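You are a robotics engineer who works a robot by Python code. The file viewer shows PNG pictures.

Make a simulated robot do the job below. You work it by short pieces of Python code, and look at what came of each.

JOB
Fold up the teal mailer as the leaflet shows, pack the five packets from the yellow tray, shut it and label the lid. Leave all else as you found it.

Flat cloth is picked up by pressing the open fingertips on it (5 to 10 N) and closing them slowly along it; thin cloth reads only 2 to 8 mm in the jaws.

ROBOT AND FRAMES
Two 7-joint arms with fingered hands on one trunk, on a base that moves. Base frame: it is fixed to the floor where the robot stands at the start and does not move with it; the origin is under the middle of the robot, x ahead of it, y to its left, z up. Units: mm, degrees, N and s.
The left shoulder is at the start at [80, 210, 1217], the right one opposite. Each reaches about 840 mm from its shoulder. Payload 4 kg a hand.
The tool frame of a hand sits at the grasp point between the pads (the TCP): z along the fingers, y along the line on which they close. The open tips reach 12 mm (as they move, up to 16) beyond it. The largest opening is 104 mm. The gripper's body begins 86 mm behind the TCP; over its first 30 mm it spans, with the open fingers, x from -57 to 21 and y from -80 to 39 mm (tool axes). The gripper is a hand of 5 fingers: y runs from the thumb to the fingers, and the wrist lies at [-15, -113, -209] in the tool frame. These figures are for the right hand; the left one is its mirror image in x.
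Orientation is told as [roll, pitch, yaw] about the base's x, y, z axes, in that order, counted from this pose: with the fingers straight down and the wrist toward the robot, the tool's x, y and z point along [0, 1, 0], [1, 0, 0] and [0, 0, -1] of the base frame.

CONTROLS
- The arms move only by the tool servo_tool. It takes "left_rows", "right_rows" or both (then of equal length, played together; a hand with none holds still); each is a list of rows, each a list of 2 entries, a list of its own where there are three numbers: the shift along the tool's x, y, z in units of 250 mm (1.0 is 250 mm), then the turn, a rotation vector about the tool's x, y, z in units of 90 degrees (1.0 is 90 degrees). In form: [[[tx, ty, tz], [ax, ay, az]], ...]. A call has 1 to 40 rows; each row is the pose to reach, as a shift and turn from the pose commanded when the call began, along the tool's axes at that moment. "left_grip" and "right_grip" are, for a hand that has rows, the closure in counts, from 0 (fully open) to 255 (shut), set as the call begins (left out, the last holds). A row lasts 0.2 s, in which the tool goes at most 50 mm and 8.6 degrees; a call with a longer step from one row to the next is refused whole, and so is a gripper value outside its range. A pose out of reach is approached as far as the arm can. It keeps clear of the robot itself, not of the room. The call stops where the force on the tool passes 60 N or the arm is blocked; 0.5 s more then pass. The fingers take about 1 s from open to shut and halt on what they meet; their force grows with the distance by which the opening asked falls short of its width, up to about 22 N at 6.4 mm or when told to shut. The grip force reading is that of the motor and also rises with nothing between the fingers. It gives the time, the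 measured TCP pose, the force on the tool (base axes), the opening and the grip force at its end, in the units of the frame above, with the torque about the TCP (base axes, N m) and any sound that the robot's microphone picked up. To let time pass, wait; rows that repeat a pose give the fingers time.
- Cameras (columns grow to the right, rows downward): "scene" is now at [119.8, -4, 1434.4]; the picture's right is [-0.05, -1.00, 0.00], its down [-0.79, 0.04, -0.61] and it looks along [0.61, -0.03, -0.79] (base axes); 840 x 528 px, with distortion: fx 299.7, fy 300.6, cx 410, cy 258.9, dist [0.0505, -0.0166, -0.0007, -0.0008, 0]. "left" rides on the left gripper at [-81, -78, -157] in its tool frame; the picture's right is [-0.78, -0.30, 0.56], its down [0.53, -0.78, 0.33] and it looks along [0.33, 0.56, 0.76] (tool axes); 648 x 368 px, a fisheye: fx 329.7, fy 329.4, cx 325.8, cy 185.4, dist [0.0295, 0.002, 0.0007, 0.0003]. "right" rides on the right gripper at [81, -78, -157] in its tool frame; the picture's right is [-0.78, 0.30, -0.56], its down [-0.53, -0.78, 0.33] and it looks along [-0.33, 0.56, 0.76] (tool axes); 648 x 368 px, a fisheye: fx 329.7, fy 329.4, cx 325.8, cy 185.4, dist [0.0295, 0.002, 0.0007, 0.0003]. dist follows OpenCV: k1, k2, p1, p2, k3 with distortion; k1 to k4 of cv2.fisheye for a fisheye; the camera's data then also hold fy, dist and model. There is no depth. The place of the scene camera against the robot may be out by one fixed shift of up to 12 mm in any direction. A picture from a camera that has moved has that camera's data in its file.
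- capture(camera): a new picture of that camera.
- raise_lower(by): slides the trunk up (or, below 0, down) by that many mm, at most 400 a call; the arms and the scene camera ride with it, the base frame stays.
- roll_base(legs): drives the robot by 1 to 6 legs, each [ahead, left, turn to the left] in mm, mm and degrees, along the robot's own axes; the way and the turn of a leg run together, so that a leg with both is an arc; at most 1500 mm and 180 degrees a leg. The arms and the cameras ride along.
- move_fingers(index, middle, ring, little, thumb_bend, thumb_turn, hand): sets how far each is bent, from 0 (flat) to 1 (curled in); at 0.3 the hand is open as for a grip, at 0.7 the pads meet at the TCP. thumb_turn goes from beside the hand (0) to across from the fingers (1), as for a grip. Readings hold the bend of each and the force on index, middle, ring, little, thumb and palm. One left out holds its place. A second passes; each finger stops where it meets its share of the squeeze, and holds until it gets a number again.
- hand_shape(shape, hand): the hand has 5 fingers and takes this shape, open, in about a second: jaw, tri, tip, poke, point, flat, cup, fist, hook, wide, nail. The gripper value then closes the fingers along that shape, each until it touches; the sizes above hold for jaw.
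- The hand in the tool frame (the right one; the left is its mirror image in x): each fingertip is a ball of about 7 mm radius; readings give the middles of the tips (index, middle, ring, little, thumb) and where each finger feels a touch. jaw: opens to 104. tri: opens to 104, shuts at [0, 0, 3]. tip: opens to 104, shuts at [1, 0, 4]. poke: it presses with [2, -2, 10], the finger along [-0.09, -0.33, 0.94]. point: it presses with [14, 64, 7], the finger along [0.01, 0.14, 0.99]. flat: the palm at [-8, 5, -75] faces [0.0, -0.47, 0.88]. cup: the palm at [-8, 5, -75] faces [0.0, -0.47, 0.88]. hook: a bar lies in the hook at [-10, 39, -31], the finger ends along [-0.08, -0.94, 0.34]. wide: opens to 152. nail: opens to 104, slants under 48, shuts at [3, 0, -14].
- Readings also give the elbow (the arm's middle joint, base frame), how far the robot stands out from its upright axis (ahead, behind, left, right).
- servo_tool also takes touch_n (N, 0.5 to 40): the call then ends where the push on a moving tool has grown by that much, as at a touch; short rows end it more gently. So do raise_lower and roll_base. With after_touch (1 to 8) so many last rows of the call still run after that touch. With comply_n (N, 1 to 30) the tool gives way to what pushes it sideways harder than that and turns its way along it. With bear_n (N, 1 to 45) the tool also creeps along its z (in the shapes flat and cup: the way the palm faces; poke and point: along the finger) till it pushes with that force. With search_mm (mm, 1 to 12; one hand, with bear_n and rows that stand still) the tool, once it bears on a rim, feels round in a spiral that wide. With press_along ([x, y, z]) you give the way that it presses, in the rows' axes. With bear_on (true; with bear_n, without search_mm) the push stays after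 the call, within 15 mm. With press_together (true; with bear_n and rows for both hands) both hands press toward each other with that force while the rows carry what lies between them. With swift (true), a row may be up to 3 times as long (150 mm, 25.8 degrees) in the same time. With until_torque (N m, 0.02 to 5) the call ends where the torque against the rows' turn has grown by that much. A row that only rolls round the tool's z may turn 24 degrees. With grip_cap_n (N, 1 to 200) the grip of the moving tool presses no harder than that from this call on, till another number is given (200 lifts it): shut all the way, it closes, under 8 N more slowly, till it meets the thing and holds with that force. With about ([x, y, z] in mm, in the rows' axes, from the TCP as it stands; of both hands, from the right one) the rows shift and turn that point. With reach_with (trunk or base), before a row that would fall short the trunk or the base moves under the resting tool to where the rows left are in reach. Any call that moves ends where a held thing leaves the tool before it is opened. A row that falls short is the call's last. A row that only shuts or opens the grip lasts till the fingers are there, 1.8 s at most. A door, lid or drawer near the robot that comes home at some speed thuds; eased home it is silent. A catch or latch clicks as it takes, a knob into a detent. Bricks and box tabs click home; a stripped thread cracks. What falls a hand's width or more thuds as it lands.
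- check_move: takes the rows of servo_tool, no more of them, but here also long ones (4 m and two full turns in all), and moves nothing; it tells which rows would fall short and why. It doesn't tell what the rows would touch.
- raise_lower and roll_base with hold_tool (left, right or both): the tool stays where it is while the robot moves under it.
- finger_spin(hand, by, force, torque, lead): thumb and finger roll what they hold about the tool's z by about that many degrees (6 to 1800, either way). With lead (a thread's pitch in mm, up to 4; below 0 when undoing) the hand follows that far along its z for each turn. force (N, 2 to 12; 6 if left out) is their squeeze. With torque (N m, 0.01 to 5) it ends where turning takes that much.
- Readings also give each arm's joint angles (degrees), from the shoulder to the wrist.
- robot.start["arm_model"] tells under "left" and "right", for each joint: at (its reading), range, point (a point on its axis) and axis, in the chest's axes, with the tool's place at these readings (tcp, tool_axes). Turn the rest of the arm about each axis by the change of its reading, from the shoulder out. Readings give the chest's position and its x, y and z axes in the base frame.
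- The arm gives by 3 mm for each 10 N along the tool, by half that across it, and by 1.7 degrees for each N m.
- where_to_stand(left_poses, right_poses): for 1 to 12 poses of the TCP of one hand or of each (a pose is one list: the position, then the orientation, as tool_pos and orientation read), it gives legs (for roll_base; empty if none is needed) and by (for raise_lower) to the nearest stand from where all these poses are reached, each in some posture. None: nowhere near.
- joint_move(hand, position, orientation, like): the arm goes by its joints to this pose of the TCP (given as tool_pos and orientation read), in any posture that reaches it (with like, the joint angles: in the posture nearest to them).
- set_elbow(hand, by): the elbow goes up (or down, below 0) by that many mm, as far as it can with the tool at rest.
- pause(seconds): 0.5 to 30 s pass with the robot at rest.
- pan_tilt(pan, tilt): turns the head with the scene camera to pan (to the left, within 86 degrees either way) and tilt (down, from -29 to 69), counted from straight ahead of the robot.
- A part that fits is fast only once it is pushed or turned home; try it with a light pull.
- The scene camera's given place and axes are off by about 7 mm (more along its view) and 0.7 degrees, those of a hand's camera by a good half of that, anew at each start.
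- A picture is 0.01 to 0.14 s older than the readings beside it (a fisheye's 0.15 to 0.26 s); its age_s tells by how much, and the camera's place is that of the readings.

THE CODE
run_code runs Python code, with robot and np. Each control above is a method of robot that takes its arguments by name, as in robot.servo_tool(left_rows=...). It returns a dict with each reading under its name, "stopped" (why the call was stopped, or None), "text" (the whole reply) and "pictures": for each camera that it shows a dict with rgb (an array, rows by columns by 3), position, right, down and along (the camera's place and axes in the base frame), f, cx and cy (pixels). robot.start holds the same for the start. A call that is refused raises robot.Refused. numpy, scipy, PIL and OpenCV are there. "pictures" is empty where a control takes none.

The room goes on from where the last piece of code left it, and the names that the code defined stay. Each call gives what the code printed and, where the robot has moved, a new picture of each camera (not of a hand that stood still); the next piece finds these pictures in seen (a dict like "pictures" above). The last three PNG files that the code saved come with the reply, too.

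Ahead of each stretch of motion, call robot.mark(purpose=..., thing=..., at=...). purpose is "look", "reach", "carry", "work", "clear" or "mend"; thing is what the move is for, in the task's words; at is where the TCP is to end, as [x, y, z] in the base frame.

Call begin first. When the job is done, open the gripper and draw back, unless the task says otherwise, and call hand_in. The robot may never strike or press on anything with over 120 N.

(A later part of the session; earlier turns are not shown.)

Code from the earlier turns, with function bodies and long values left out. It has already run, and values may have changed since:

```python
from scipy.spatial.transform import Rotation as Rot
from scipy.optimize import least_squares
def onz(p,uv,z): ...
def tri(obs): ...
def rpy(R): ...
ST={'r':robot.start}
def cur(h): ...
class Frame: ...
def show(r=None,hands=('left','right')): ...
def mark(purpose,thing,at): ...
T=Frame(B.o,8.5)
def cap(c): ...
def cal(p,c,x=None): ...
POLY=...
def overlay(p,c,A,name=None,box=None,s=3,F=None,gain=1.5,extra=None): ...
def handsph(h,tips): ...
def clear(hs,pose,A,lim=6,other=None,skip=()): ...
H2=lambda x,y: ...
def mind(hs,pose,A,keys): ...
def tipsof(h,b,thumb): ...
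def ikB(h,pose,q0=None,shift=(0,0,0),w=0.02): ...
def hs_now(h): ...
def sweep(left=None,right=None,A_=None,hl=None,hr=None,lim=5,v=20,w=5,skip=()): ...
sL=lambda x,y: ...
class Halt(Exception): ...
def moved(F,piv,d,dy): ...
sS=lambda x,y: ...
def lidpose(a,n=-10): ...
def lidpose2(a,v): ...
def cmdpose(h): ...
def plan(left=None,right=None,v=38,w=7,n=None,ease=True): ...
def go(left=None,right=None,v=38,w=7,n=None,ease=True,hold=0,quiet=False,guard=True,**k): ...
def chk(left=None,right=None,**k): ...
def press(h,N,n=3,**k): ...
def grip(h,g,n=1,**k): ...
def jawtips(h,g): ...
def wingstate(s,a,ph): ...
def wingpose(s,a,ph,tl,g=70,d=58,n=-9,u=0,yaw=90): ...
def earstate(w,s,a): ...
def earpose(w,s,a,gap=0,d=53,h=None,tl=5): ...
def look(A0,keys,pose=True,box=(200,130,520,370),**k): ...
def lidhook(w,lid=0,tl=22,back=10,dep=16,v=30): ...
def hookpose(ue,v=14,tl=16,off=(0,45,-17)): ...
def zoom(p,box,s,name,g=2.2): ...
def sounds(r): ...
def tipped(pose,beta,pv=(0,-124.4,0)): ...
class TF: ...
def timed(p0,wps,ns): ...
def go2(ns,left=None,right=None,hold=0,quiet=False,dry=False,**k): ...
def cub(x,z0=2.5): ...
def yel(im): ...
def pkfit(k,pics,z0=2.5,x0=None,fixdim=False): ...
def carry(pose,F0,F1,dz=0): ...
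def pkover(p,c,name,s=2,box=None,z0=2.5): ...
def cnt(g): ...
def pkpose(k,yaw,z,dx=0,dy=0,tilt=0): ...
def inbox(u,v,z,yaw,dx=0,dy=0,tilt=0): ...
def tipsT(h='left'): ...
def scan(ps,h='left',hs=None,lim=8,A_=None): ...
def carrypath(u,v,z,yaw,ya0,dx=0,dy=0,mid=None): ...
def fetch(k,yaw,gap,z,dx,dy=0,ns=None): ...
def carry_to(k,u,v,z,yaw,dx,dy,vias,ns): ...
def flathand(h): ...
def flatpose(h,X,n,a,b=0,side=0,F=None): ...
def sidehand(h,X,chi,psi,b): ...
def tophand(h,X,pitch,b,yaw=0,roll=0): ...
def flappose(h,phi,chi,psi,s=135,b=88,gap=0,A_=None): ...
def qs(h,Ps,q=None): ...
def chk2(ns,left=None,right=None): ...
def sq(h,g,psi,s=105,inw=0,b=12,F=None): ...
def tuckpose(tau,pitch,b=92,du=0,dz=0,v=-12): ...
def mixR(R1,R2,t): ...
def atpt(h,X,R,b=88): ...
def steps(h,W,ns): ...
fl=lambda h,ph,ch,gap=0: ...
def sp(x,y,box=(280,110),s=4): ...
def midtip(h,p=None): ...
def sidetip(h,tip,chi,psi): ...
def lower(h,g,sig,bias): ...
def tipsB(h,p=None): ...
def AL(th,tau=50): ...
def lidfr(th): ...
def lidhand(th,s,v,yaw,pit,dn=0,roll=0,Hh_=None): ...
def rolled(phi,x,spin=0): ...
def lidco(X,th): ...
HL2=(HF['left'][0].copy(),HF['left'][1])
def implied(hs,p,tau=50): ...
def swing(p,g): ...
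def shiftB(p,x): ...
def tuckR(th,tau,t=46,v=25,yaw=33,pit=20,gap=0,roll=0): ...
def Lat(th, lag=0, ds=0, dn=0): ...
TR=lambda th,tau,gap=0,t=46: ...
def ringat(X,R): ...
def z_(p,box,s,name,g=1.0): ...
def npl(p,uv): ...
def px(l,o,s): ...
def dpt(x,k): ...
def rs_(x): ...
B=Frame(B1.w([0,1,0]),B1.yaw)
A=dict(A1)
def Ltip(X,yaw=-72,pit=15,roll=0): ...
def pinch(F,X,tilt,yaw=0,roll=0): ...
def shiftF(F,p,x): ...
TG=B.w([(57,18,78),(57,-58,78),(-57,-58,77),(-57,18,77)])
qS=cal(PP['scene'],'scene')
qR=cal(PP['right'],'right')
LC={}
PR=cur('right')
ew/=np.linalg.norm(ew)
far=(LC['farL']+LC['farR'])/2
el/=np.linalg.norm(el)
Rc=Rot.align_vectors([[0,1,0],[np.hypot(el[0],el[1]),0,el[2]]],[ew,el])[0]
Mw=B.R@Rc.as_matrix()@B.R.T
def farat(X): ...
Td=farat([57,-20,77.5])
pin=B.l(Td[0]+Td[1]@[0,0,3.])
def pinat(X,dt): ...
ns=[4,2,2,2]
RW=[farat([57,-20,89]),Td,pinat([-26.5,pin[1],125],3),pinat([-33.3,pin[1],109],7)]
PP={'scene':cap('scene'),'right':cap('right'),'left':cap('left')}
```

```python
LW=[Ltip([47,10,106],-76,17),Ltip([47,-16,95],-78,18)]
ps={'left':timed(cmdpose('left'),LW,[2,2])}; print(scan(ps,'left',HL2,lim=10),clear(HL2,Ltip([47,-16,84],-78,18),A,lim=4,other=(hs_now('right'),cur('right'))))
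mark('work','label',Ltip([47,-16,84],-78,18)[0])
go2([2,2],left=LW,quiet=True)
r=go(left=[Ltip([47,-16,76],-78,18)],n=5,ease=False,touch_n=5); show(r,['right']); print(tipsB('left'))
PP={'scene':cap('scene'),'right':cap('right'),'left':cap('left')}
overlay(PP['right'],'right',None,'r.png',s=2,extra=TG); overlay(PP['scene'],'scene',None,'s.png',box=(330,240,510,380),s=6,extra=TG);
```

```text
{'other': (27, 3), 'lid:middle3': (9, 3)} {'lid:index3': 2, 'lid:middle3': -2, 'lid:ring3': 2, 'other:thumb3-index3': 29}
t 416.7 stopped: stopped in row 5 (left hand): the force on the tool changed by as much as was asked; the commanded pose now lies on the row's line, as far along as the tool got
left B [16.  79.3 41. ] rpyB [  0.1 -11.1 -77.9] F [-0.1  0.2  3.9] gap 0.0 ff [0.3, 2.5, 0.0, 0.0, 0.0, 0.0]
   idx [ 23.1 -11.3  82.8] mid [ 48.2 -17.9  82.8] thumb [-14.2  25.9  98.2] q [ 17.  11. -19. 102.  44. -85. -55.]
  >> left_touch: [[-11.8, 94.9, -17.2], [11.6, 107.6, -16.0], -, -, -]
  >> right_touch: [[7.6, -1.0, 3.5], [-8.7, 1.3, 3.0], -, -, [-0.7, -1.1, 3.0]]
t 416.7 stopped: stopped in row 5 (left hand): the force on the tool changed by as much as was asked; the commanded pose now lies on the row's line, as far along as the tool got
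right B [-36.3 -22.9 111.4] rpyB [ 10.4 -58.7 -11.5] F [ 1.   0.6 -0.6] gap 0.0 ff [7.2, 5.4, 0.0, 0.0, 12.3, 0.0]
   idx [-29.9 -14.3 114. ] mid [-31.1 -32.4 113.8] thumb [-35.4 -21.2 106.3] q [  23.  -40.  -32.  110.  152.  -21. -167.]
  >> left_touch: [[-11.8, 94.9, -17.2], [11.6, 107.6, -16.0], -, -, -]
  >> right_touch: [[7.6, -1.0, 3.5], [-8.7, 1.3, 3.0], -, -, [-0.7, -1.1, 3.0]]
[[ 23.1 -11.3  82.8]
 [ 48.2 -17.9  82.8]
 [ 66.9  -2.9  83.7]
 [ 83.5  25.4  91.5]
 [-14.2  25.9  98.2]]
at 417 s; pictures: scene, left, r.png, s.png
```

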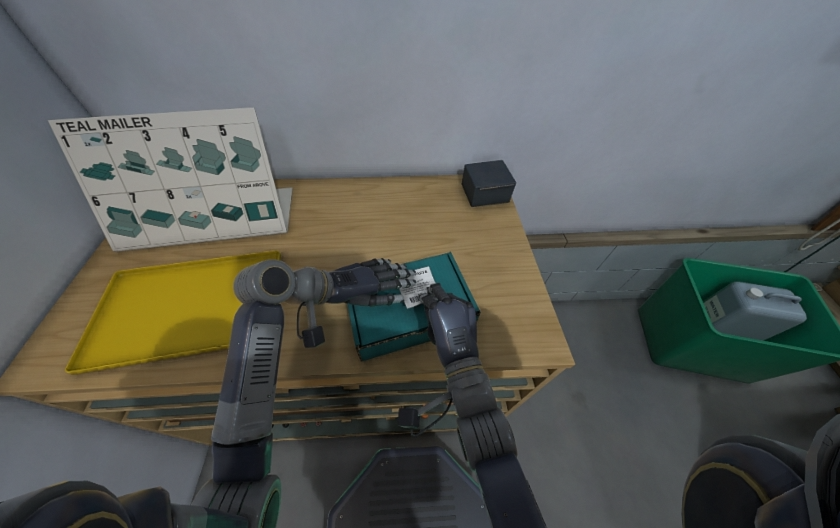

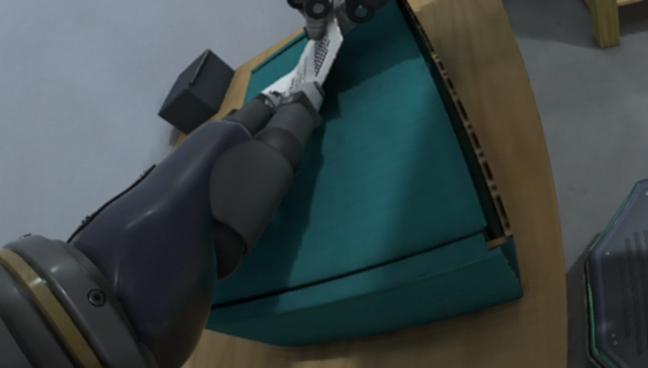

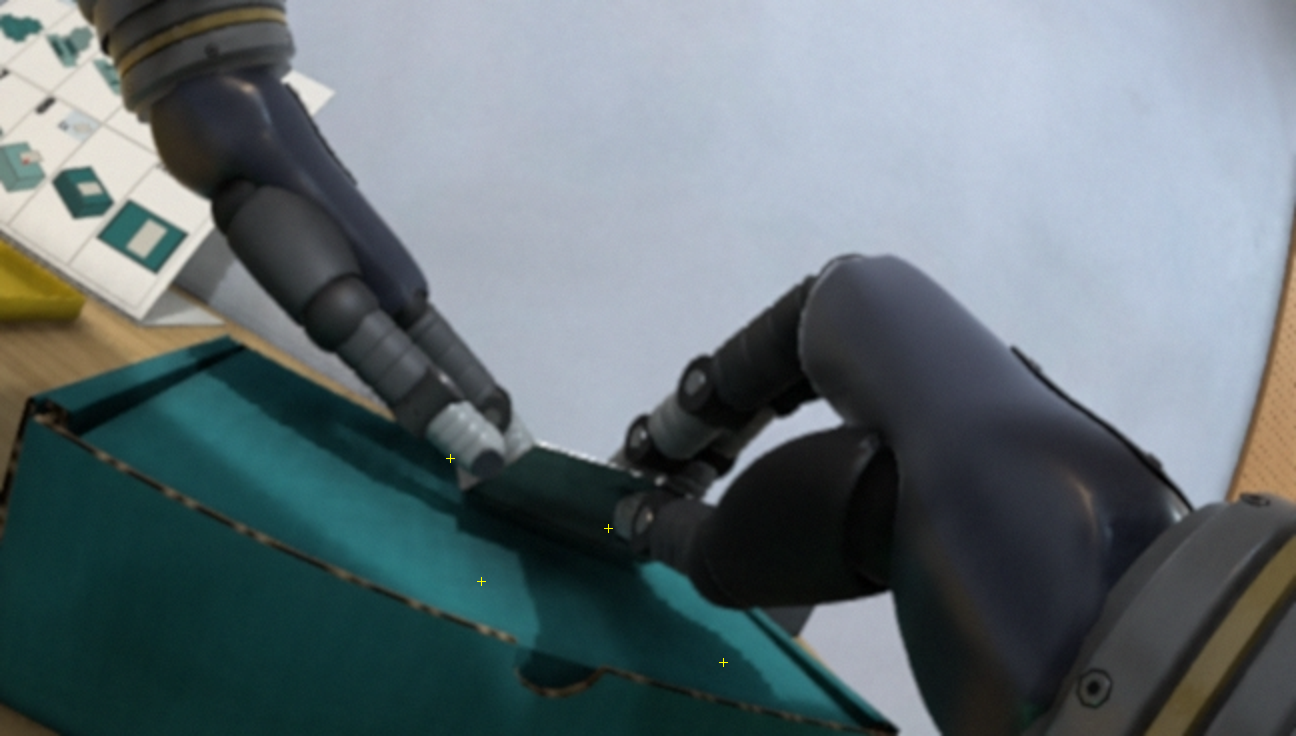

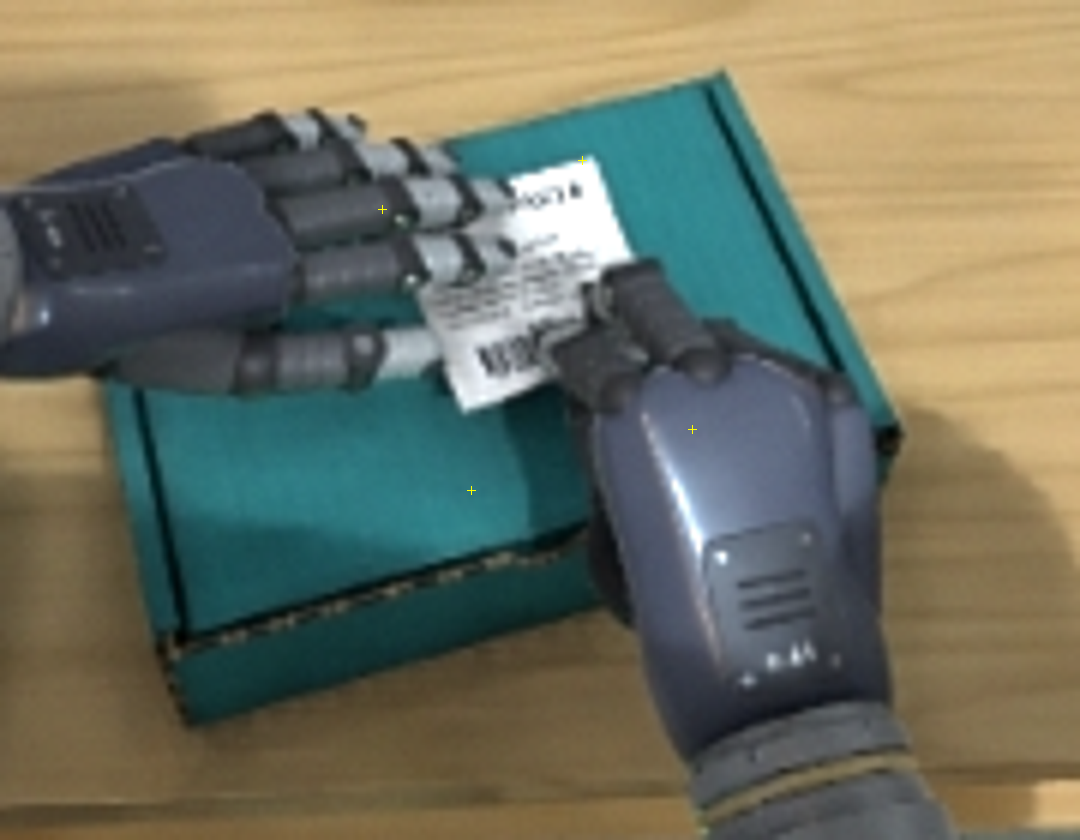

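```python
pr=cur('right'); pl=cmdpose('left')
Rrest=pinch(T,[-90,-270,175],45,20)
RW=[shiftB(pr,[-1,0,1]),shiftB(pr,[-24,0,6]),shiftB(pr,[-48,-25,20]),(B.w([-70,-150,160]),mixR(pr[1],Rrest[1],.55)),Rrest]
LW=[shiftB(pl,[0,0,-2]),shiftB(pl,[0,0,-5.5]),shiftB(pl,[0,0,-5.5]),shiftB(pl,[0,0,-5.5]),shiftB(pl,[0,0,-5.5])]
ns=[2,2,2,4,4]; steps('right',RW,ns); chk2(ns,left=LW,right=RW)
ps={'right':timed(cmdpose('right'),RW,ns)}; print(scan(ps,'right',handsph('right',jawtips('right',26)),lim=20))
```

```text
[(0, np.float64(0.0)), (1, np.float64(0.0)), (9, np.float64(0.0)), (14, np.float64(0.0)), (17, np.float64(0.0)), (21, np.float64(0.0)), (22, np.float64(1.1)), (27, np.float64(2.7)), (30, np.float64(3.2)), (29, np.float64(2.8)), (32, np.float64(2.5)), (36, np.float64(2.6)), (29, np.float64(2.1)), (12, np.float64(0.8))]
[ 2  4  6 10 14] every row is in reach
{'front:thumb2': (14, 2), 'front:thumb3': (15, 2), 'lid:thumb2': (8, 0), 'lid:thumb3': (6, 0), 'tuck:thumb2': (10, 0), 'tuck:thumb3': (11, 0), 'other': (40, 0)}
at 417 s; pictures: scene
```

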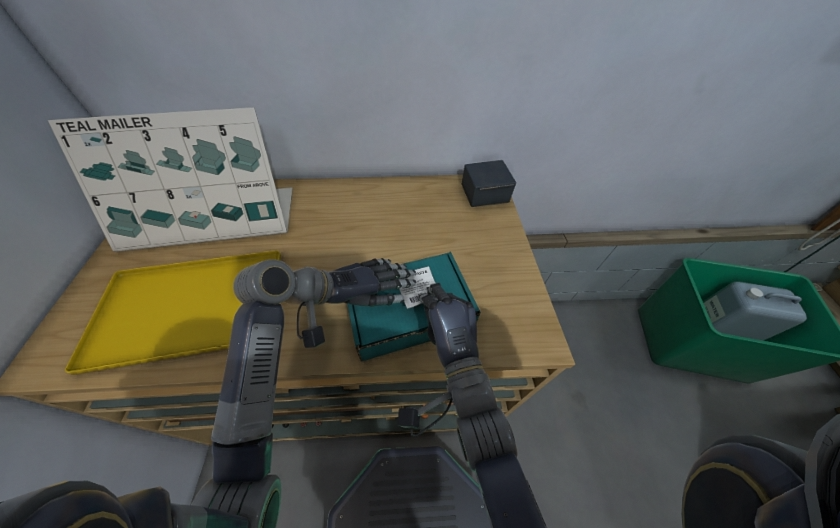

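```python
mark('clear','label',Rrest[0])
r=go2(ns,left=LW,right=RW,right_grip=190); print(tipsB('left'))
PP={'scene':cap('scene'),'right':cap('right'),'left':cap('left')}
overlay(PP['left'],'left',None,'l.png',s=2,extra=TG); overlay(PP['scene'],'scene',None,'s.png',box=(330,240,510,380),s=6,extra=TG);
```

```text
t 421.5 stopped: None
left B [14.7 75.7 38.5] rpyB [  0.7 -12.  -78.7] F [-3.1  0.1  7.4] gap 0.0 ff [0.0, 7.4, 0.2, 0.0, 0.1, 0.0]
   idx [ 21.  -13.4  82.3] mid [ 44.5 -20.3  78.8] thumb [-17.   23.5  96. ] q [ 17.  10. -19. 101.  45. -84. -57.]
right B [ -66.7 -257.8  175.4] rpyB [  0.4 -45.2   5.9] F [ 0.7 -0.4 -0.1] gap 25.7 ff [0.0, 0.0, 0.0, 0.1, 0.1, 0.1]
   idx [ -50.7 -247.1  186.4] mid [ -48.7 -265.9  187. ] thumb [ -79.  -260.   158.6] q [-62. -62.  64. 120. 131. -10. -79.]
  >> left_touch: [-, [11.3, 105.9, -16.7], -, -, -]
[[ 21.  -13.4  82.3]
 [ 44.5 -20.3  78.8]
 [ 64.4  -6.6  82.8]
 [ 80.8  21.7  90.6]
 [-17.   23.5  96. ]]
at 422 s; pictures: scene, right, left, l.png, s.png
```

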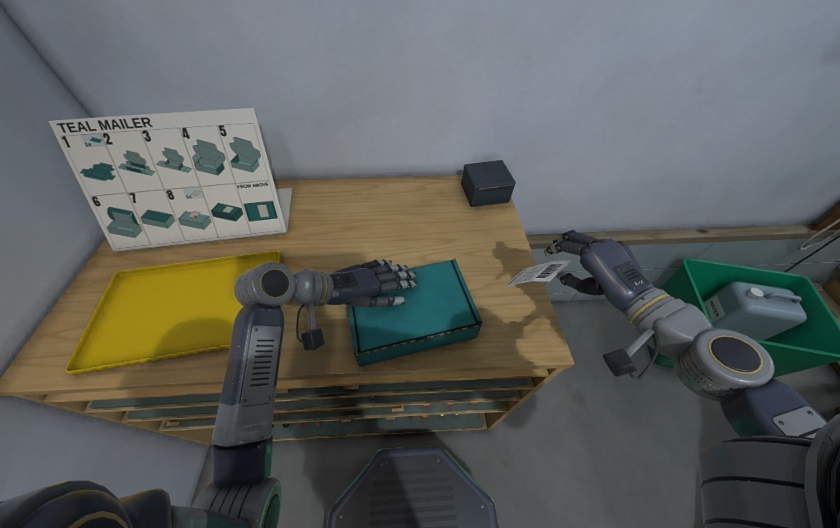

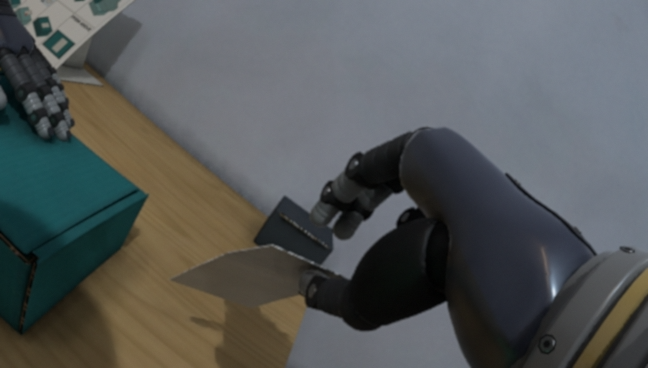

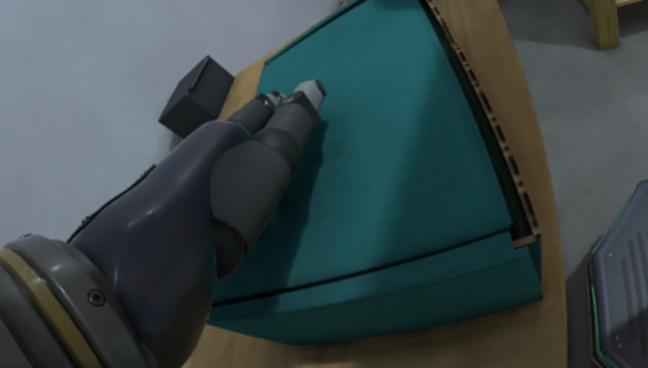

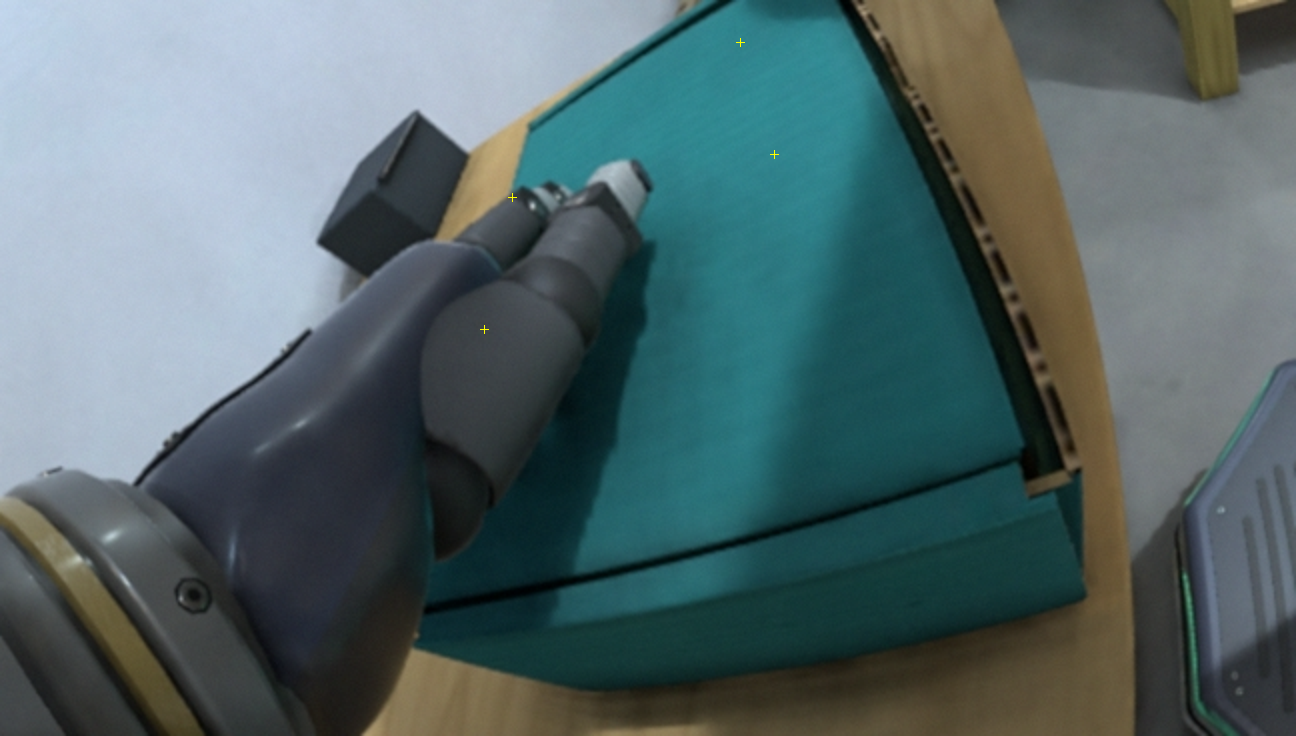

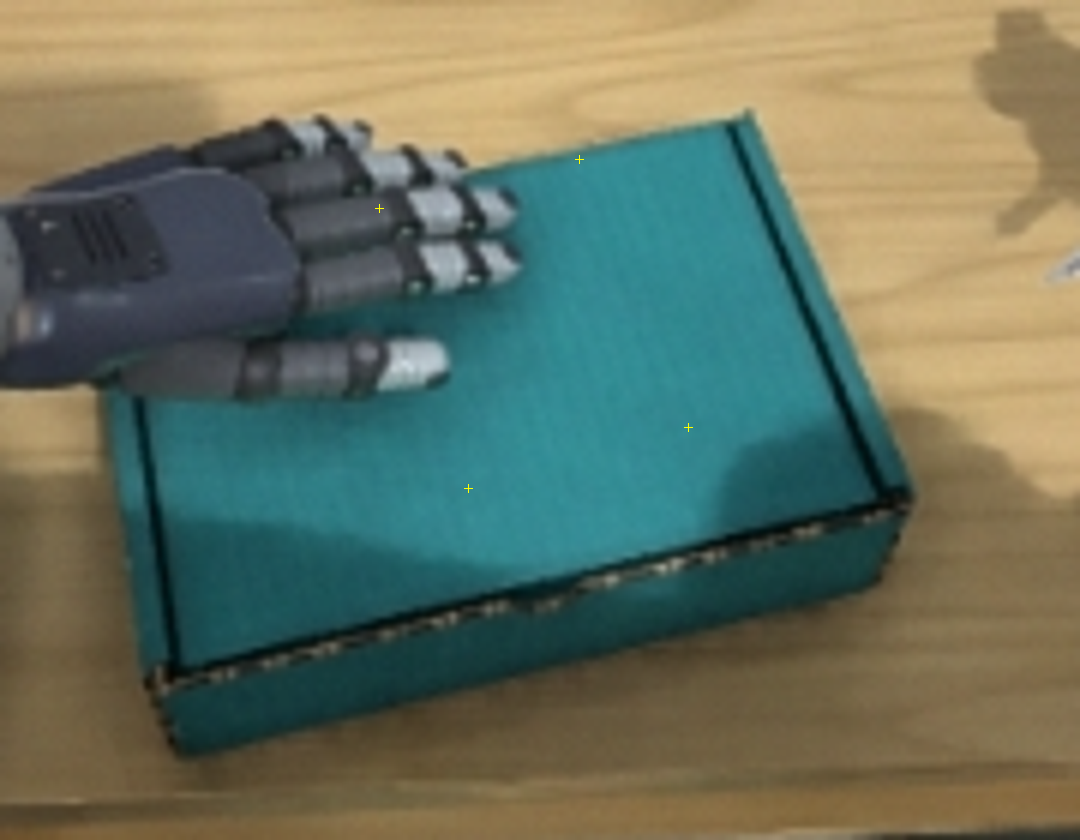

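```python
print(r['text'][-900:]); print(r['right_fingertips'],r['right_bend'])
z_(PP['right'],(160,200,380,340),5,'z1.png',1.9); z_(PP['scene'],(495,220,615,310),9,'z2.png',1.5)
B0=Frame(B.w([-13,-1,0]),B.yaw-2)
bx=(330,240)
pts=[('scene','stripR',POLY['stripR'][1],sp(752,110,bx,6))] if False else []
qS=cal(PP['scene'],'scene')
for nm,ss,z in (('wallBR',(752,110),77.5),('wallFR',(913,495),77.5),('wallFL',(146,682),77.5),('botFL',(180,757),0),('botFR',(880,585),0)):
    print(nm,B.l(onz(qS,np.array(px([ss],bx,6)),T.o[2]+z)),T.l(onz(qS,np.array(px([ss],bx,6)),T.o[2]+z)))
```

```text
4]
right_orientation: [0.4, -45.2, 28.4]
right_force: [0.8, -0.1, -0.1]
right_torque: [0.0, 0.01, -0.02]
right_finger_gap: 25.7
right_grasp_force: 0.0
right_shape: tri
right_bend: [0.6, 0.6, 0.95, 0.96, 0.6, 1.0]
right_finger forces: [0.0, 0.0, 0.0, 0.1, 0.1, 0.1]
right_fingertips: [[9.0, 19.8, 4.4], [-9.9, 20.3, 3.9], [-24.6, -7.5, -55.3], [-36.0, -7.8, -61.8], [-0.9, -20.7, 3.0]]
right_joint angles: [-61.6, -62.0, 63.7, 120.0, 130.8, -9.8, -79.1]
right_elbow: [175.5, -477.8, 1061.6]
left joints allow a turn about the tool's z of: [170.0, -130.0]
right joints allow a turn about the tool's z of: [60.0, -140.0]
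trunk travel left (down, up): [-571.0, 269.0]
robot x, y, heading: [171.8, -31.4, 8.9]
stands out: [525.0, 270.0, 290.0, 509.0]
chest position: [171.1, -34.5, 1195.8]
chest axes: [[0.9883, 0.1524, 0.0], [-0.1524, 0.9883, 0.0009], [0.0002, -0.0009, 1.0]]
head pan, tilt: [-2.9, 52.5]
[[9.0, 19.8, 4.4], [-9.9, 20.3, 3.9], [-24.6, -7.5, -55.3], [-36.0, -7.8, -61.8], [-0.9, -20.7, 3.0]] [0.6, 0.6, 0.95, 0.96, 0.6, 1.0]
wallBR [[  60.5 -127.7   77.5]] [[   0.2 -113.4   77.5]]
wallFR [[-100.3 -118.4   77.5]] [[-158.1 -143.3   77.5]]
wallFL [[-89.5 128.6  77.5]] [[-207.3   99.    77.5]]
botFL [[-86.  128.2   0. ]] [[-203.9   99.4    0. ]]
botFR [[ -98.3 -122.     0. ]] [[-155.3 -146.3    0. ]]
at 422 s; pictures: z1.png, z2.png
```

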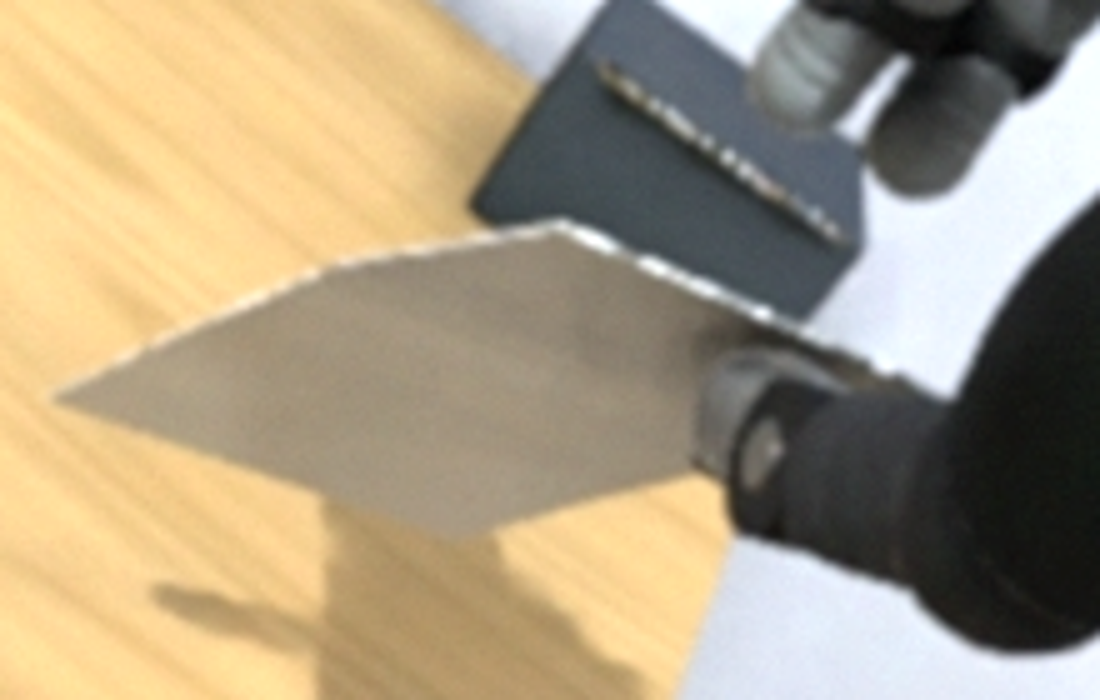

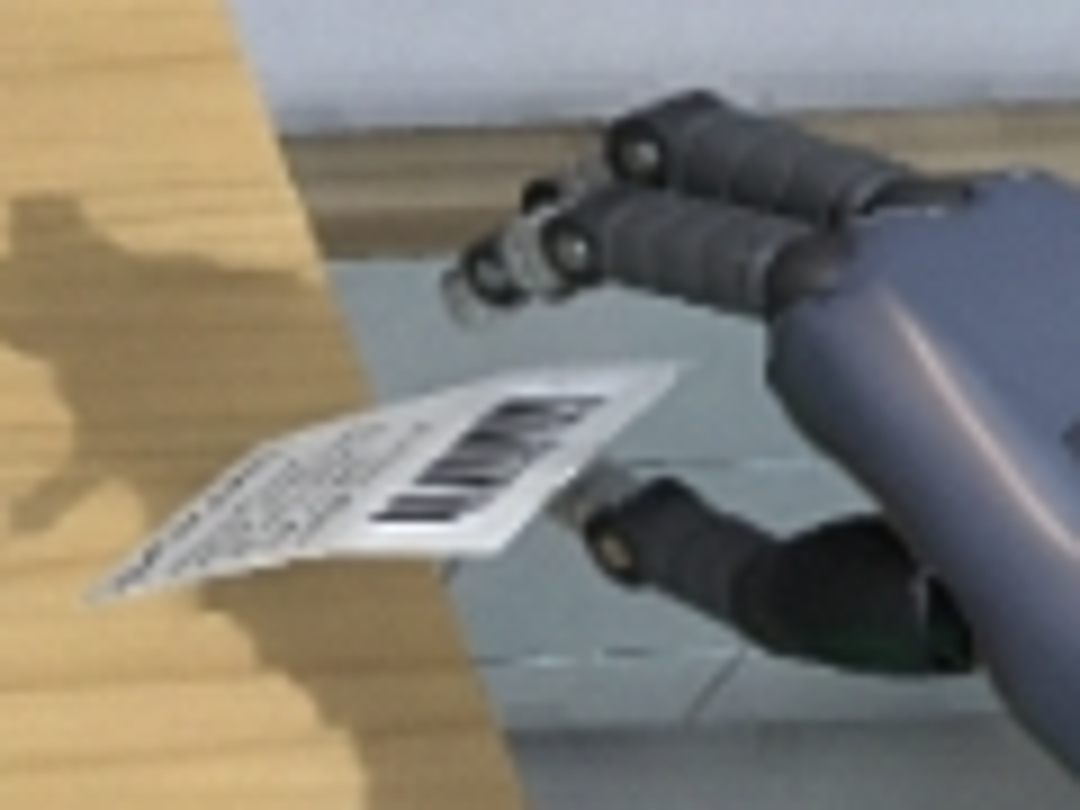

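```python
qR=cal(PP['right'],'right'); p,R=cur('right'); LT={}
for nm,rr,ss in (('farL',(50,399),(85,603)),('farR',(457,542),(265,445)),('nearL',(560,221),(497,553)),('h1L',(325,270),(325,556))):
    X_,e_=tri([(qR,px([rr],(160,200),5)[0]),(qS,px([ss],(495,220),9)[0])]); LT[nm]=R.T@(X_-p); print(nm,LT[nm],T.l(X_),e_)
print(np.linalg.norm(LT['farL']-LT['farR']),np.linalg.norm(LT['farL']-LT['nearL']),np.linalg.norm(LT['h1L']-LT['nearL']))
print('before:',{k:np.round(PR[1].T@(B.w(v)-PR[0])) for k,v in LC.items()})
Bn=Frame(B.w([-14.5,0.5,0]),B.yaw-2.5); print(T.l(Bn.o),Bn.yaw-T.yaw,Bn.l(B.w(tipsB('left'))))
```

```text
farL [ 62.3 -43.1  83.9] [ -86.2 -201.5   86. ] [array([ 0.8, -0.2]), array([-0.2,  0.2])]
farR [ -8.4 -30.6 107.2] [ -38.  -259.1   78.1] [array([-0.3,  0. ]), array([ 0.1, -0.1])]
nearL [ 37.8 -21.8 -22.7] [-134.5 -245.8  176.1] [array([ 2.3, -0.2]), array([-0.5,  0.4])]
h1L [ 47.7 -25.5  15.1] [-115.3 -228.1  146.9] [array([ 2. , -0.3]), array([-0.4,  0.4])]
75.54497286490793 111.46504149165975 39.24351336508317
before: {'farL': array([ 37., -25.,  97.]), 'farR': array([-38., -17.,  96.]), 'nearL': array([ 41.,  -6., -13.])}
[-103.6   -7.2    0. ] 11.480725952727276 [[ 36.1 -12.4  82.3]
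 [ 59.8 -18.2  78.8]
 [ 79.1  -3.7  82.8]
 [ 94.3  25.4  90.6]
 [ -3.5  22.8  96. ]]
at 422 s; pictures: none, as the robot has not moved
```

```python
B=Bn; Lp_=cmdpose('left')
ew=LT['farL']-LT['farR']; ew/=np.linalg.norm(ew); el=LT['h1L']-LT['nearL']; el-=ew*(el@ew); el/=np.linalg.norm(el)
ec=LT['farL']-LT['nearL']; ec-=ew*(ec@ew); ec/=np.linalg.norm(ec)
TH=np.array(ST['r']['right_fingertips'][4]); nc=LT['nearL']-38*ew; en=np.cross(el,ew)
print('thumb in label coords (along, left, up)',(TH-nc)@el,(TH-nc)@ew,(TH-nc)@en,' chord vs first strip',np.degrees(np.arccos(ec@el)))
def labpose(F,X,beta):
    # thumb tip centre at X, first strip sloping down by beta, level across
    c_,s_=np.cos(np.radians(beta)),np.sin(np.radians(beta)); a=np.array([c_,0,-s_]); w=np.array([0,1.,0])
    R=F.R@np.c_[a,w,np.cross(a,w)]@np.c_[el,ew,en].T
    return F.w(X)-R@TH,R
hsR=hs_now('right')
for dT in ((70,0),(70,-50),(100,-60)):
    F=Frame(B.o+T.R@np.array([*dT,0.]),B.yaw); q=None
    for X,be in (([-20,-20,165],36),([-35,-20,120],42),([-42,-20,93],52),([-70,-20,100],55)):
        p=labpose(F,X,be); q,e=ikB('right',p,q); print(dT,be,np.round(q),round(e,1),np.round(rpy(F.R.T@p[1])),np.round(T.l(p[0]+p[1]@[-15,-113,-209])))
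for X,be in (([-35,-20,120],42),([-42,-20,93],52),([-42,-20,93],58),([-42,-20,89],60)):
    print(be,clear(hsR,labpose(B,X,be),A,lim=14,other=(HL2,Ltip([14,-18,82],-78,9))))
```

```text
thumb in label coords (along, left, up) 12.93168582141342 -6.376355164662865 -5.021566791157504  chord vs first strip 5.802932254504824
(70, 0) 36 [ -87.   -0.   39.  106.   94.   57. -106.] 0.0 [ -2. -59. -19.] [-278.   -8.  197.]
(70, 0) 42 [ -88.   -4.   36.  104.   98.   62. -106.] 0.0 [ -5. -53. -16.] [-288.  -10.  175.]
(70, 0) 52 [ -87.   -2.   37.  105.  109.   63. -117.] 0.0 [ -9. -43. -13.] [-282.   -9.  184.]
(70, 0) 55 [ -89.   -5.   34.  110.  113.   70. -120.] 0.0 [-10. -40. -13.] [-305.  -14.  202.]
(70, -50) 36 [ -82.   -9.   38.  112.   99.   55. -105.] 0.0 [ -2. -59. -19.] [-278.  -58.  197.]
(70, -50) 42 [ -82.  -13.   34.  110.  103.   59. -104.] 0.0 [ -5. -53. -16.] [-288.  -60.  175.]
(70, -50) 52 [ -81.  -11.   35.  111.  114.   60. -116.] 0.0 [ -9. -43. -13.] [-282.  -59.  184.]
(70, -50) 55 [ -82.  -14.   32.  116.  118.   67. -119.] 0.0 [-10. -40. -13.] [-305.  -64.  202.]
(100, -60) 36 [ -80.   -5.   44.  109.  100.   46. -107.] 0.0 [ -2. -59. -19.] [-248.  -68.  197.]
(100, -60) 42 [ -81.   -9.   41.  107.  105.   51. -106.] 0.0 [ -5. -53. -16.] [-258.  -70.  175.]
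(100, -60) 52 [ -80.   -7.   42.  108.  117.   53. -120.] 0.0 [ -9. -43. -13.] [-252.  -69.  184.]
(100, -60) 55 [ -81.  -11.   39.  114.  121.   60. -124.] 0.0 [-10. -40. -13.] [-275.  -74.  202.]
42 {'other:cam-cam': 26}
52 {'lid:thumb2': 13, 'lid:thumb3': 6, 'other:index3-index3': 20}
58 {'lid:thumb3': 6, 'other:index3-index3': 17}
60 {'lid:thumb2': 11, 'lid:thumb3': 2, 'other:index3-index3': 12}
at 422 s; pictures: none, as the robot has not moved
```

```python
dv=B.R.T@T.R@np.array([72,-30,0.])
LW=[shiftB(Lp_,[2,0,-3.5]),shiftB(Lp_,dv+[0,0,-4])]
mark('mend','mailer',LW[-1][0])
r=go2([2,6],left=LW); print(tipsB('left'))
PP={'scene':cap('scene'),'right':cap('right'),'left':cap('left')}
z_(PP['scene'],(330,215,510,355),6,'s.png',1.5)
```

```text
t 423.9 stopped: None
left B [91.4 33.4 36.6] rpyB [  0.6 -13.1 -76. ] F [-4.2  3.1 11.8] gap 0.0 ff [0.0, 11.4, 0.2, 0.1, 0.0, 0.1]
   idx [101.8 -54.5  82.2] mid [125.9 -60.   80.6] thumb [ 62.1 -19.2  95. ] q [ 11.  23. -20.  85.  48. -76. -54.]
  >> left_touch: [-, [10.9, 105.0, -15.5], -, -, -]
[[101.8 -54.5  82.2]
 [125.9 -60.   80.6]
 [144.8 -45.6  82.6]
 [159.8 -16.4  89.9]
 [ 62.1 -19.2  95. ]]
at 424 s; pictures: scene, left, s.png
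```

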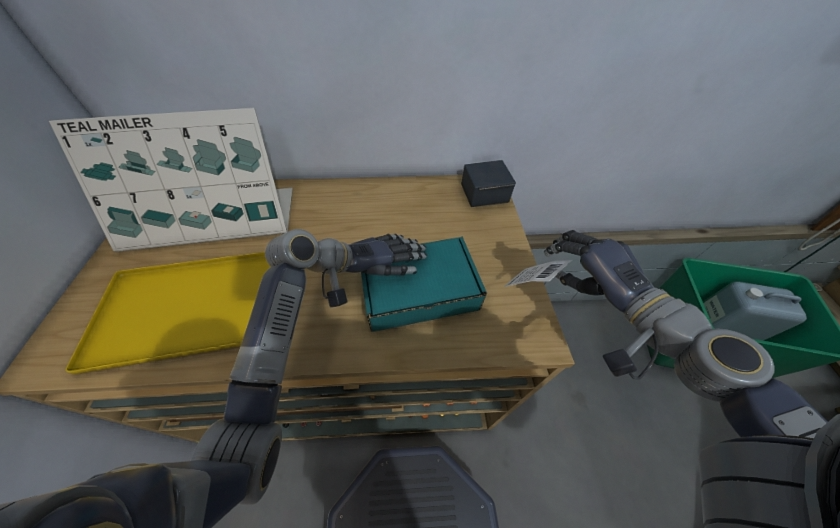

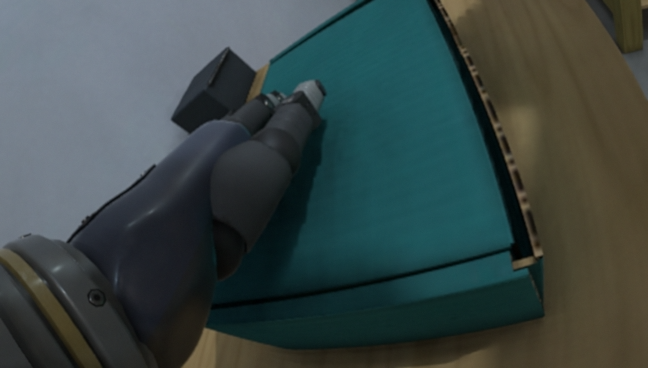

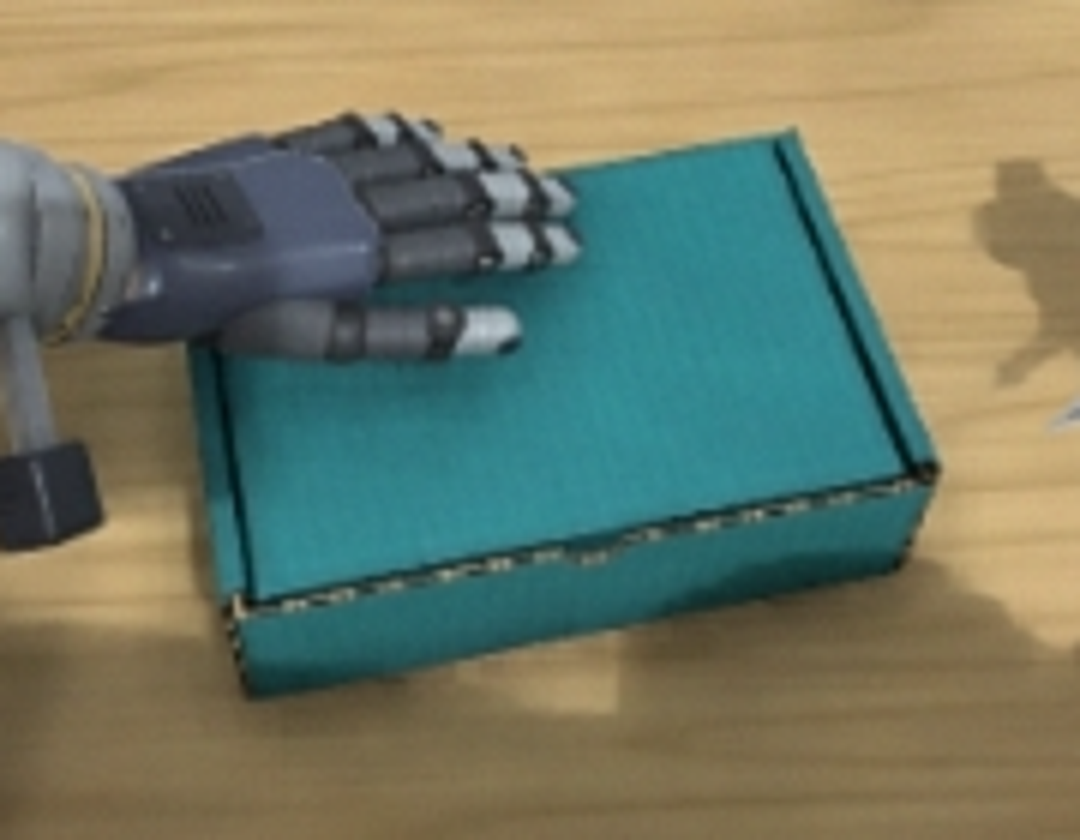

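```python
def boxfit(p,obs,o,s):
    q_=cal(p,'scene'); M={'wallBR':(81.5,-123.8,77.5),'wallBL':(81.5,123.8,77.5),'wallFR':(-80.5,-123.8,77.5),'wallFL':(-80.5,123.8,77.5),'botFL':(-77.5,123.3,0),'botFR':(-77.5,-123.3,0)}
    Y=np.array([T.l(onz(q_,np.array(px([v],o,s)),T.o[2]+M[k][2]))[0,:2] for k,v in obs.items()]); X=np.array([M[k][:2] for k in obs])
    f=lambda x:(X@np.array([[np.cos(x[2]),np.sin(x[2])],[-np.sin(x[2]),np.cos(x[2])]])+x[:2]-Y).ravel()
    s_=least_squares(f,[0,0,0.]); print('box T',s_.x[:2],np.degrees(s_.x[2]),s_.fun); return Frame(T.w([*s_.x[:2],0]),T.yaw+np.degrees(s_.x[2]))
B=boxfit(PP['scene'],dict(wallBR=(795,127),wallFR=(940,467),wallFL=(220,606),botFL=(246,700),botFR=(903,572)),(330,215),6)
print(tipsB('left'),tipsB('right'))
Lwait=Ltip([16,62,100],-85,10)
Hov=labpose(B,[-30,-26,178],36)
print('far edge at hover',B.l(Hov[0]+Hov[1]@((LT['farL']+LT['farR'])/2)))
pr=cur('right')
RW=[shiftB(pr,[5,10,12]),(B.w([-38,-130,200]),mixR(pr[1],Hov[1],.5)),Hov]
LW=[shiftB(cur('left'),[-4,14,14]),Lwait,Lwait]
ns=[2,5,6]; steps('right',RW,ns); steps('left',LW,ns); chk2(ns,left=LW,right=RW)
chk2(ns+[4,4,3],left=LW+[Lwait,Lwait,Ltip([14,-18,84],-85,9)],right=RW+[labpose(B,[-30,-26,130],40),labpose(B,[-41,-26,93],52),labpose(B,[-41,-26,93],52)])
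ps={'right':timed(cmdpose('right'),RW,ns),'left':timed(cmdpose('left'),LW,ns)}; print(scan(ps,'right',hsR,lim=30))
for be,X in ((40,[-30,-26,130]),(52,[-41,-26,93])): print(clear(hsR,labpose(B,X,be),A,lim=14,other=(HL2,Ltip([14,-18,82],-85,9))))
```

```text
box T [-34.5 -29.9] 9.26819271907488 [-0.1  0.3 -1.2 -0.  -0.  -1.5  0.7 -1.3  0.6  2.4]
[[ 39.3 -16.9  82.2]
 [ 63.6 -21.5  80.6]
 [ 81.9  -6.4  82.6]
 [ 95.8  23.4  89.9]
 [ -1.7  16.9  95. ]] [[ -80.6 -215.5  186.8]
 [ -77.  -234.1  187.4]
 [-134.7 -260.2  209.4]
 [-137.3 -272.3  213.8]
 [-107.8 -230.7  159. ]]
far edge at hover [ 45.4 -25.8 115.5]
[(6, np.float64(0.0)), (10, np.float64(0.0)), (13, np.float64(1.3)), (21, np.float64(3.2)), (24, np.float64(4.3)), (24, np.float64(4.5)), (21, np.float64(3.7)), (20, np.float64(3.4)), (23, np.float64(3.7)), (22, np.float64(3.7)), (19, np.float64(3.1)), (14, np.float64(2.2)), (5, np.float64(0.8))]
[(11, np.float64(0.8)), (14, np.float64(1.4)), (14, np.float64(1.9)), (19, np.float64(3.2)), (19, np.float64(3.5)), (15, np.float64(2.9)), (6, np.float64(1.2)), (0, np.float64(0.0)), (0, np.float64(0.0)), (0, np.float64(0.0)), (0, np.float64(0.0)), (0, np.float64(0.0)), (0, np.float64(0.0))]
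[ 2  7 13] every row is in reach
[ 2  7 13 17 21 24] every row is in reach
{'other': (110, 12)}
{'other:thumb3-index3': 39}
{'lid:thumb2': 13, 'lid:thumb3': 6, 'other:index3-index3': 22}
at 424 s; pictures: scene
```

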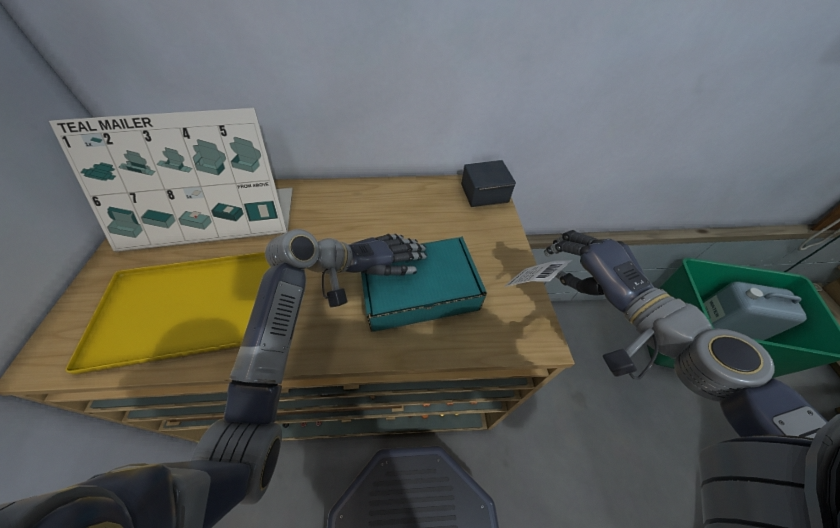

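```python
Hov=labpose(B,[-24,-23,168],36)
RW=[shiftB(pr,[5,8,14]),(B.w([-34,-130,198]),mixR(pr[1],Hov[1],.5)),Hov]
mark('mend','label',labpose(B,[-41,-24,93],52)[0])
r=go2(ns,left=LW,right=RW)
PP={'scene':cap('scene'),'right':cap('right'),'left':cap('left')}
TG=B.w([(57,18,77),(57,-58,77),(-57,-58,74),(-57,18,74)])
overlay(PP['right'],'right',None,'r.png',s=2,extra=TG); overlay(PP['left'],'left',None,'l.png',s=2,extra=TG); overlay(PP['scene'],'scene',None,'s.png',box=(330,215,510,355),s=6,extra=TG);
```

```text
t 427.5 stopped: None
left B [ -3.4 155.8  49.5] rpyB [  0.  -17.5 -85.1] F [ 0.3 -0.5  0.1] gap 0.0 ff [0.0, 0.1, 0.0, 0.0, 0.0, 0.0]
   idx [ -7.1  71.2 101.8] mid [15.9 62.  99.3] thumb [-40.6 113.3 111.5] q [ 23.  21. -15.  86.  60. -95. -72.]
right B [-13.6 -26.6 185.3] rpyB [ -3.  -58.8 -17.9] F [ 0.2  0.7 -0.3] gap 25.7 ff [0.1, 0.1, 0.0, 0.1, 0.2, 0.1]
   idx [  2.8 -22.6 199.7] mid [ -4.  -40.3 200.9] thumb [-21.8 -25.  166.1] q [ -88.   -5.   39.  110.   95.   60. -106.]
at 428 s; pictures: scene, right, left, r.png, l.png, s.png
```

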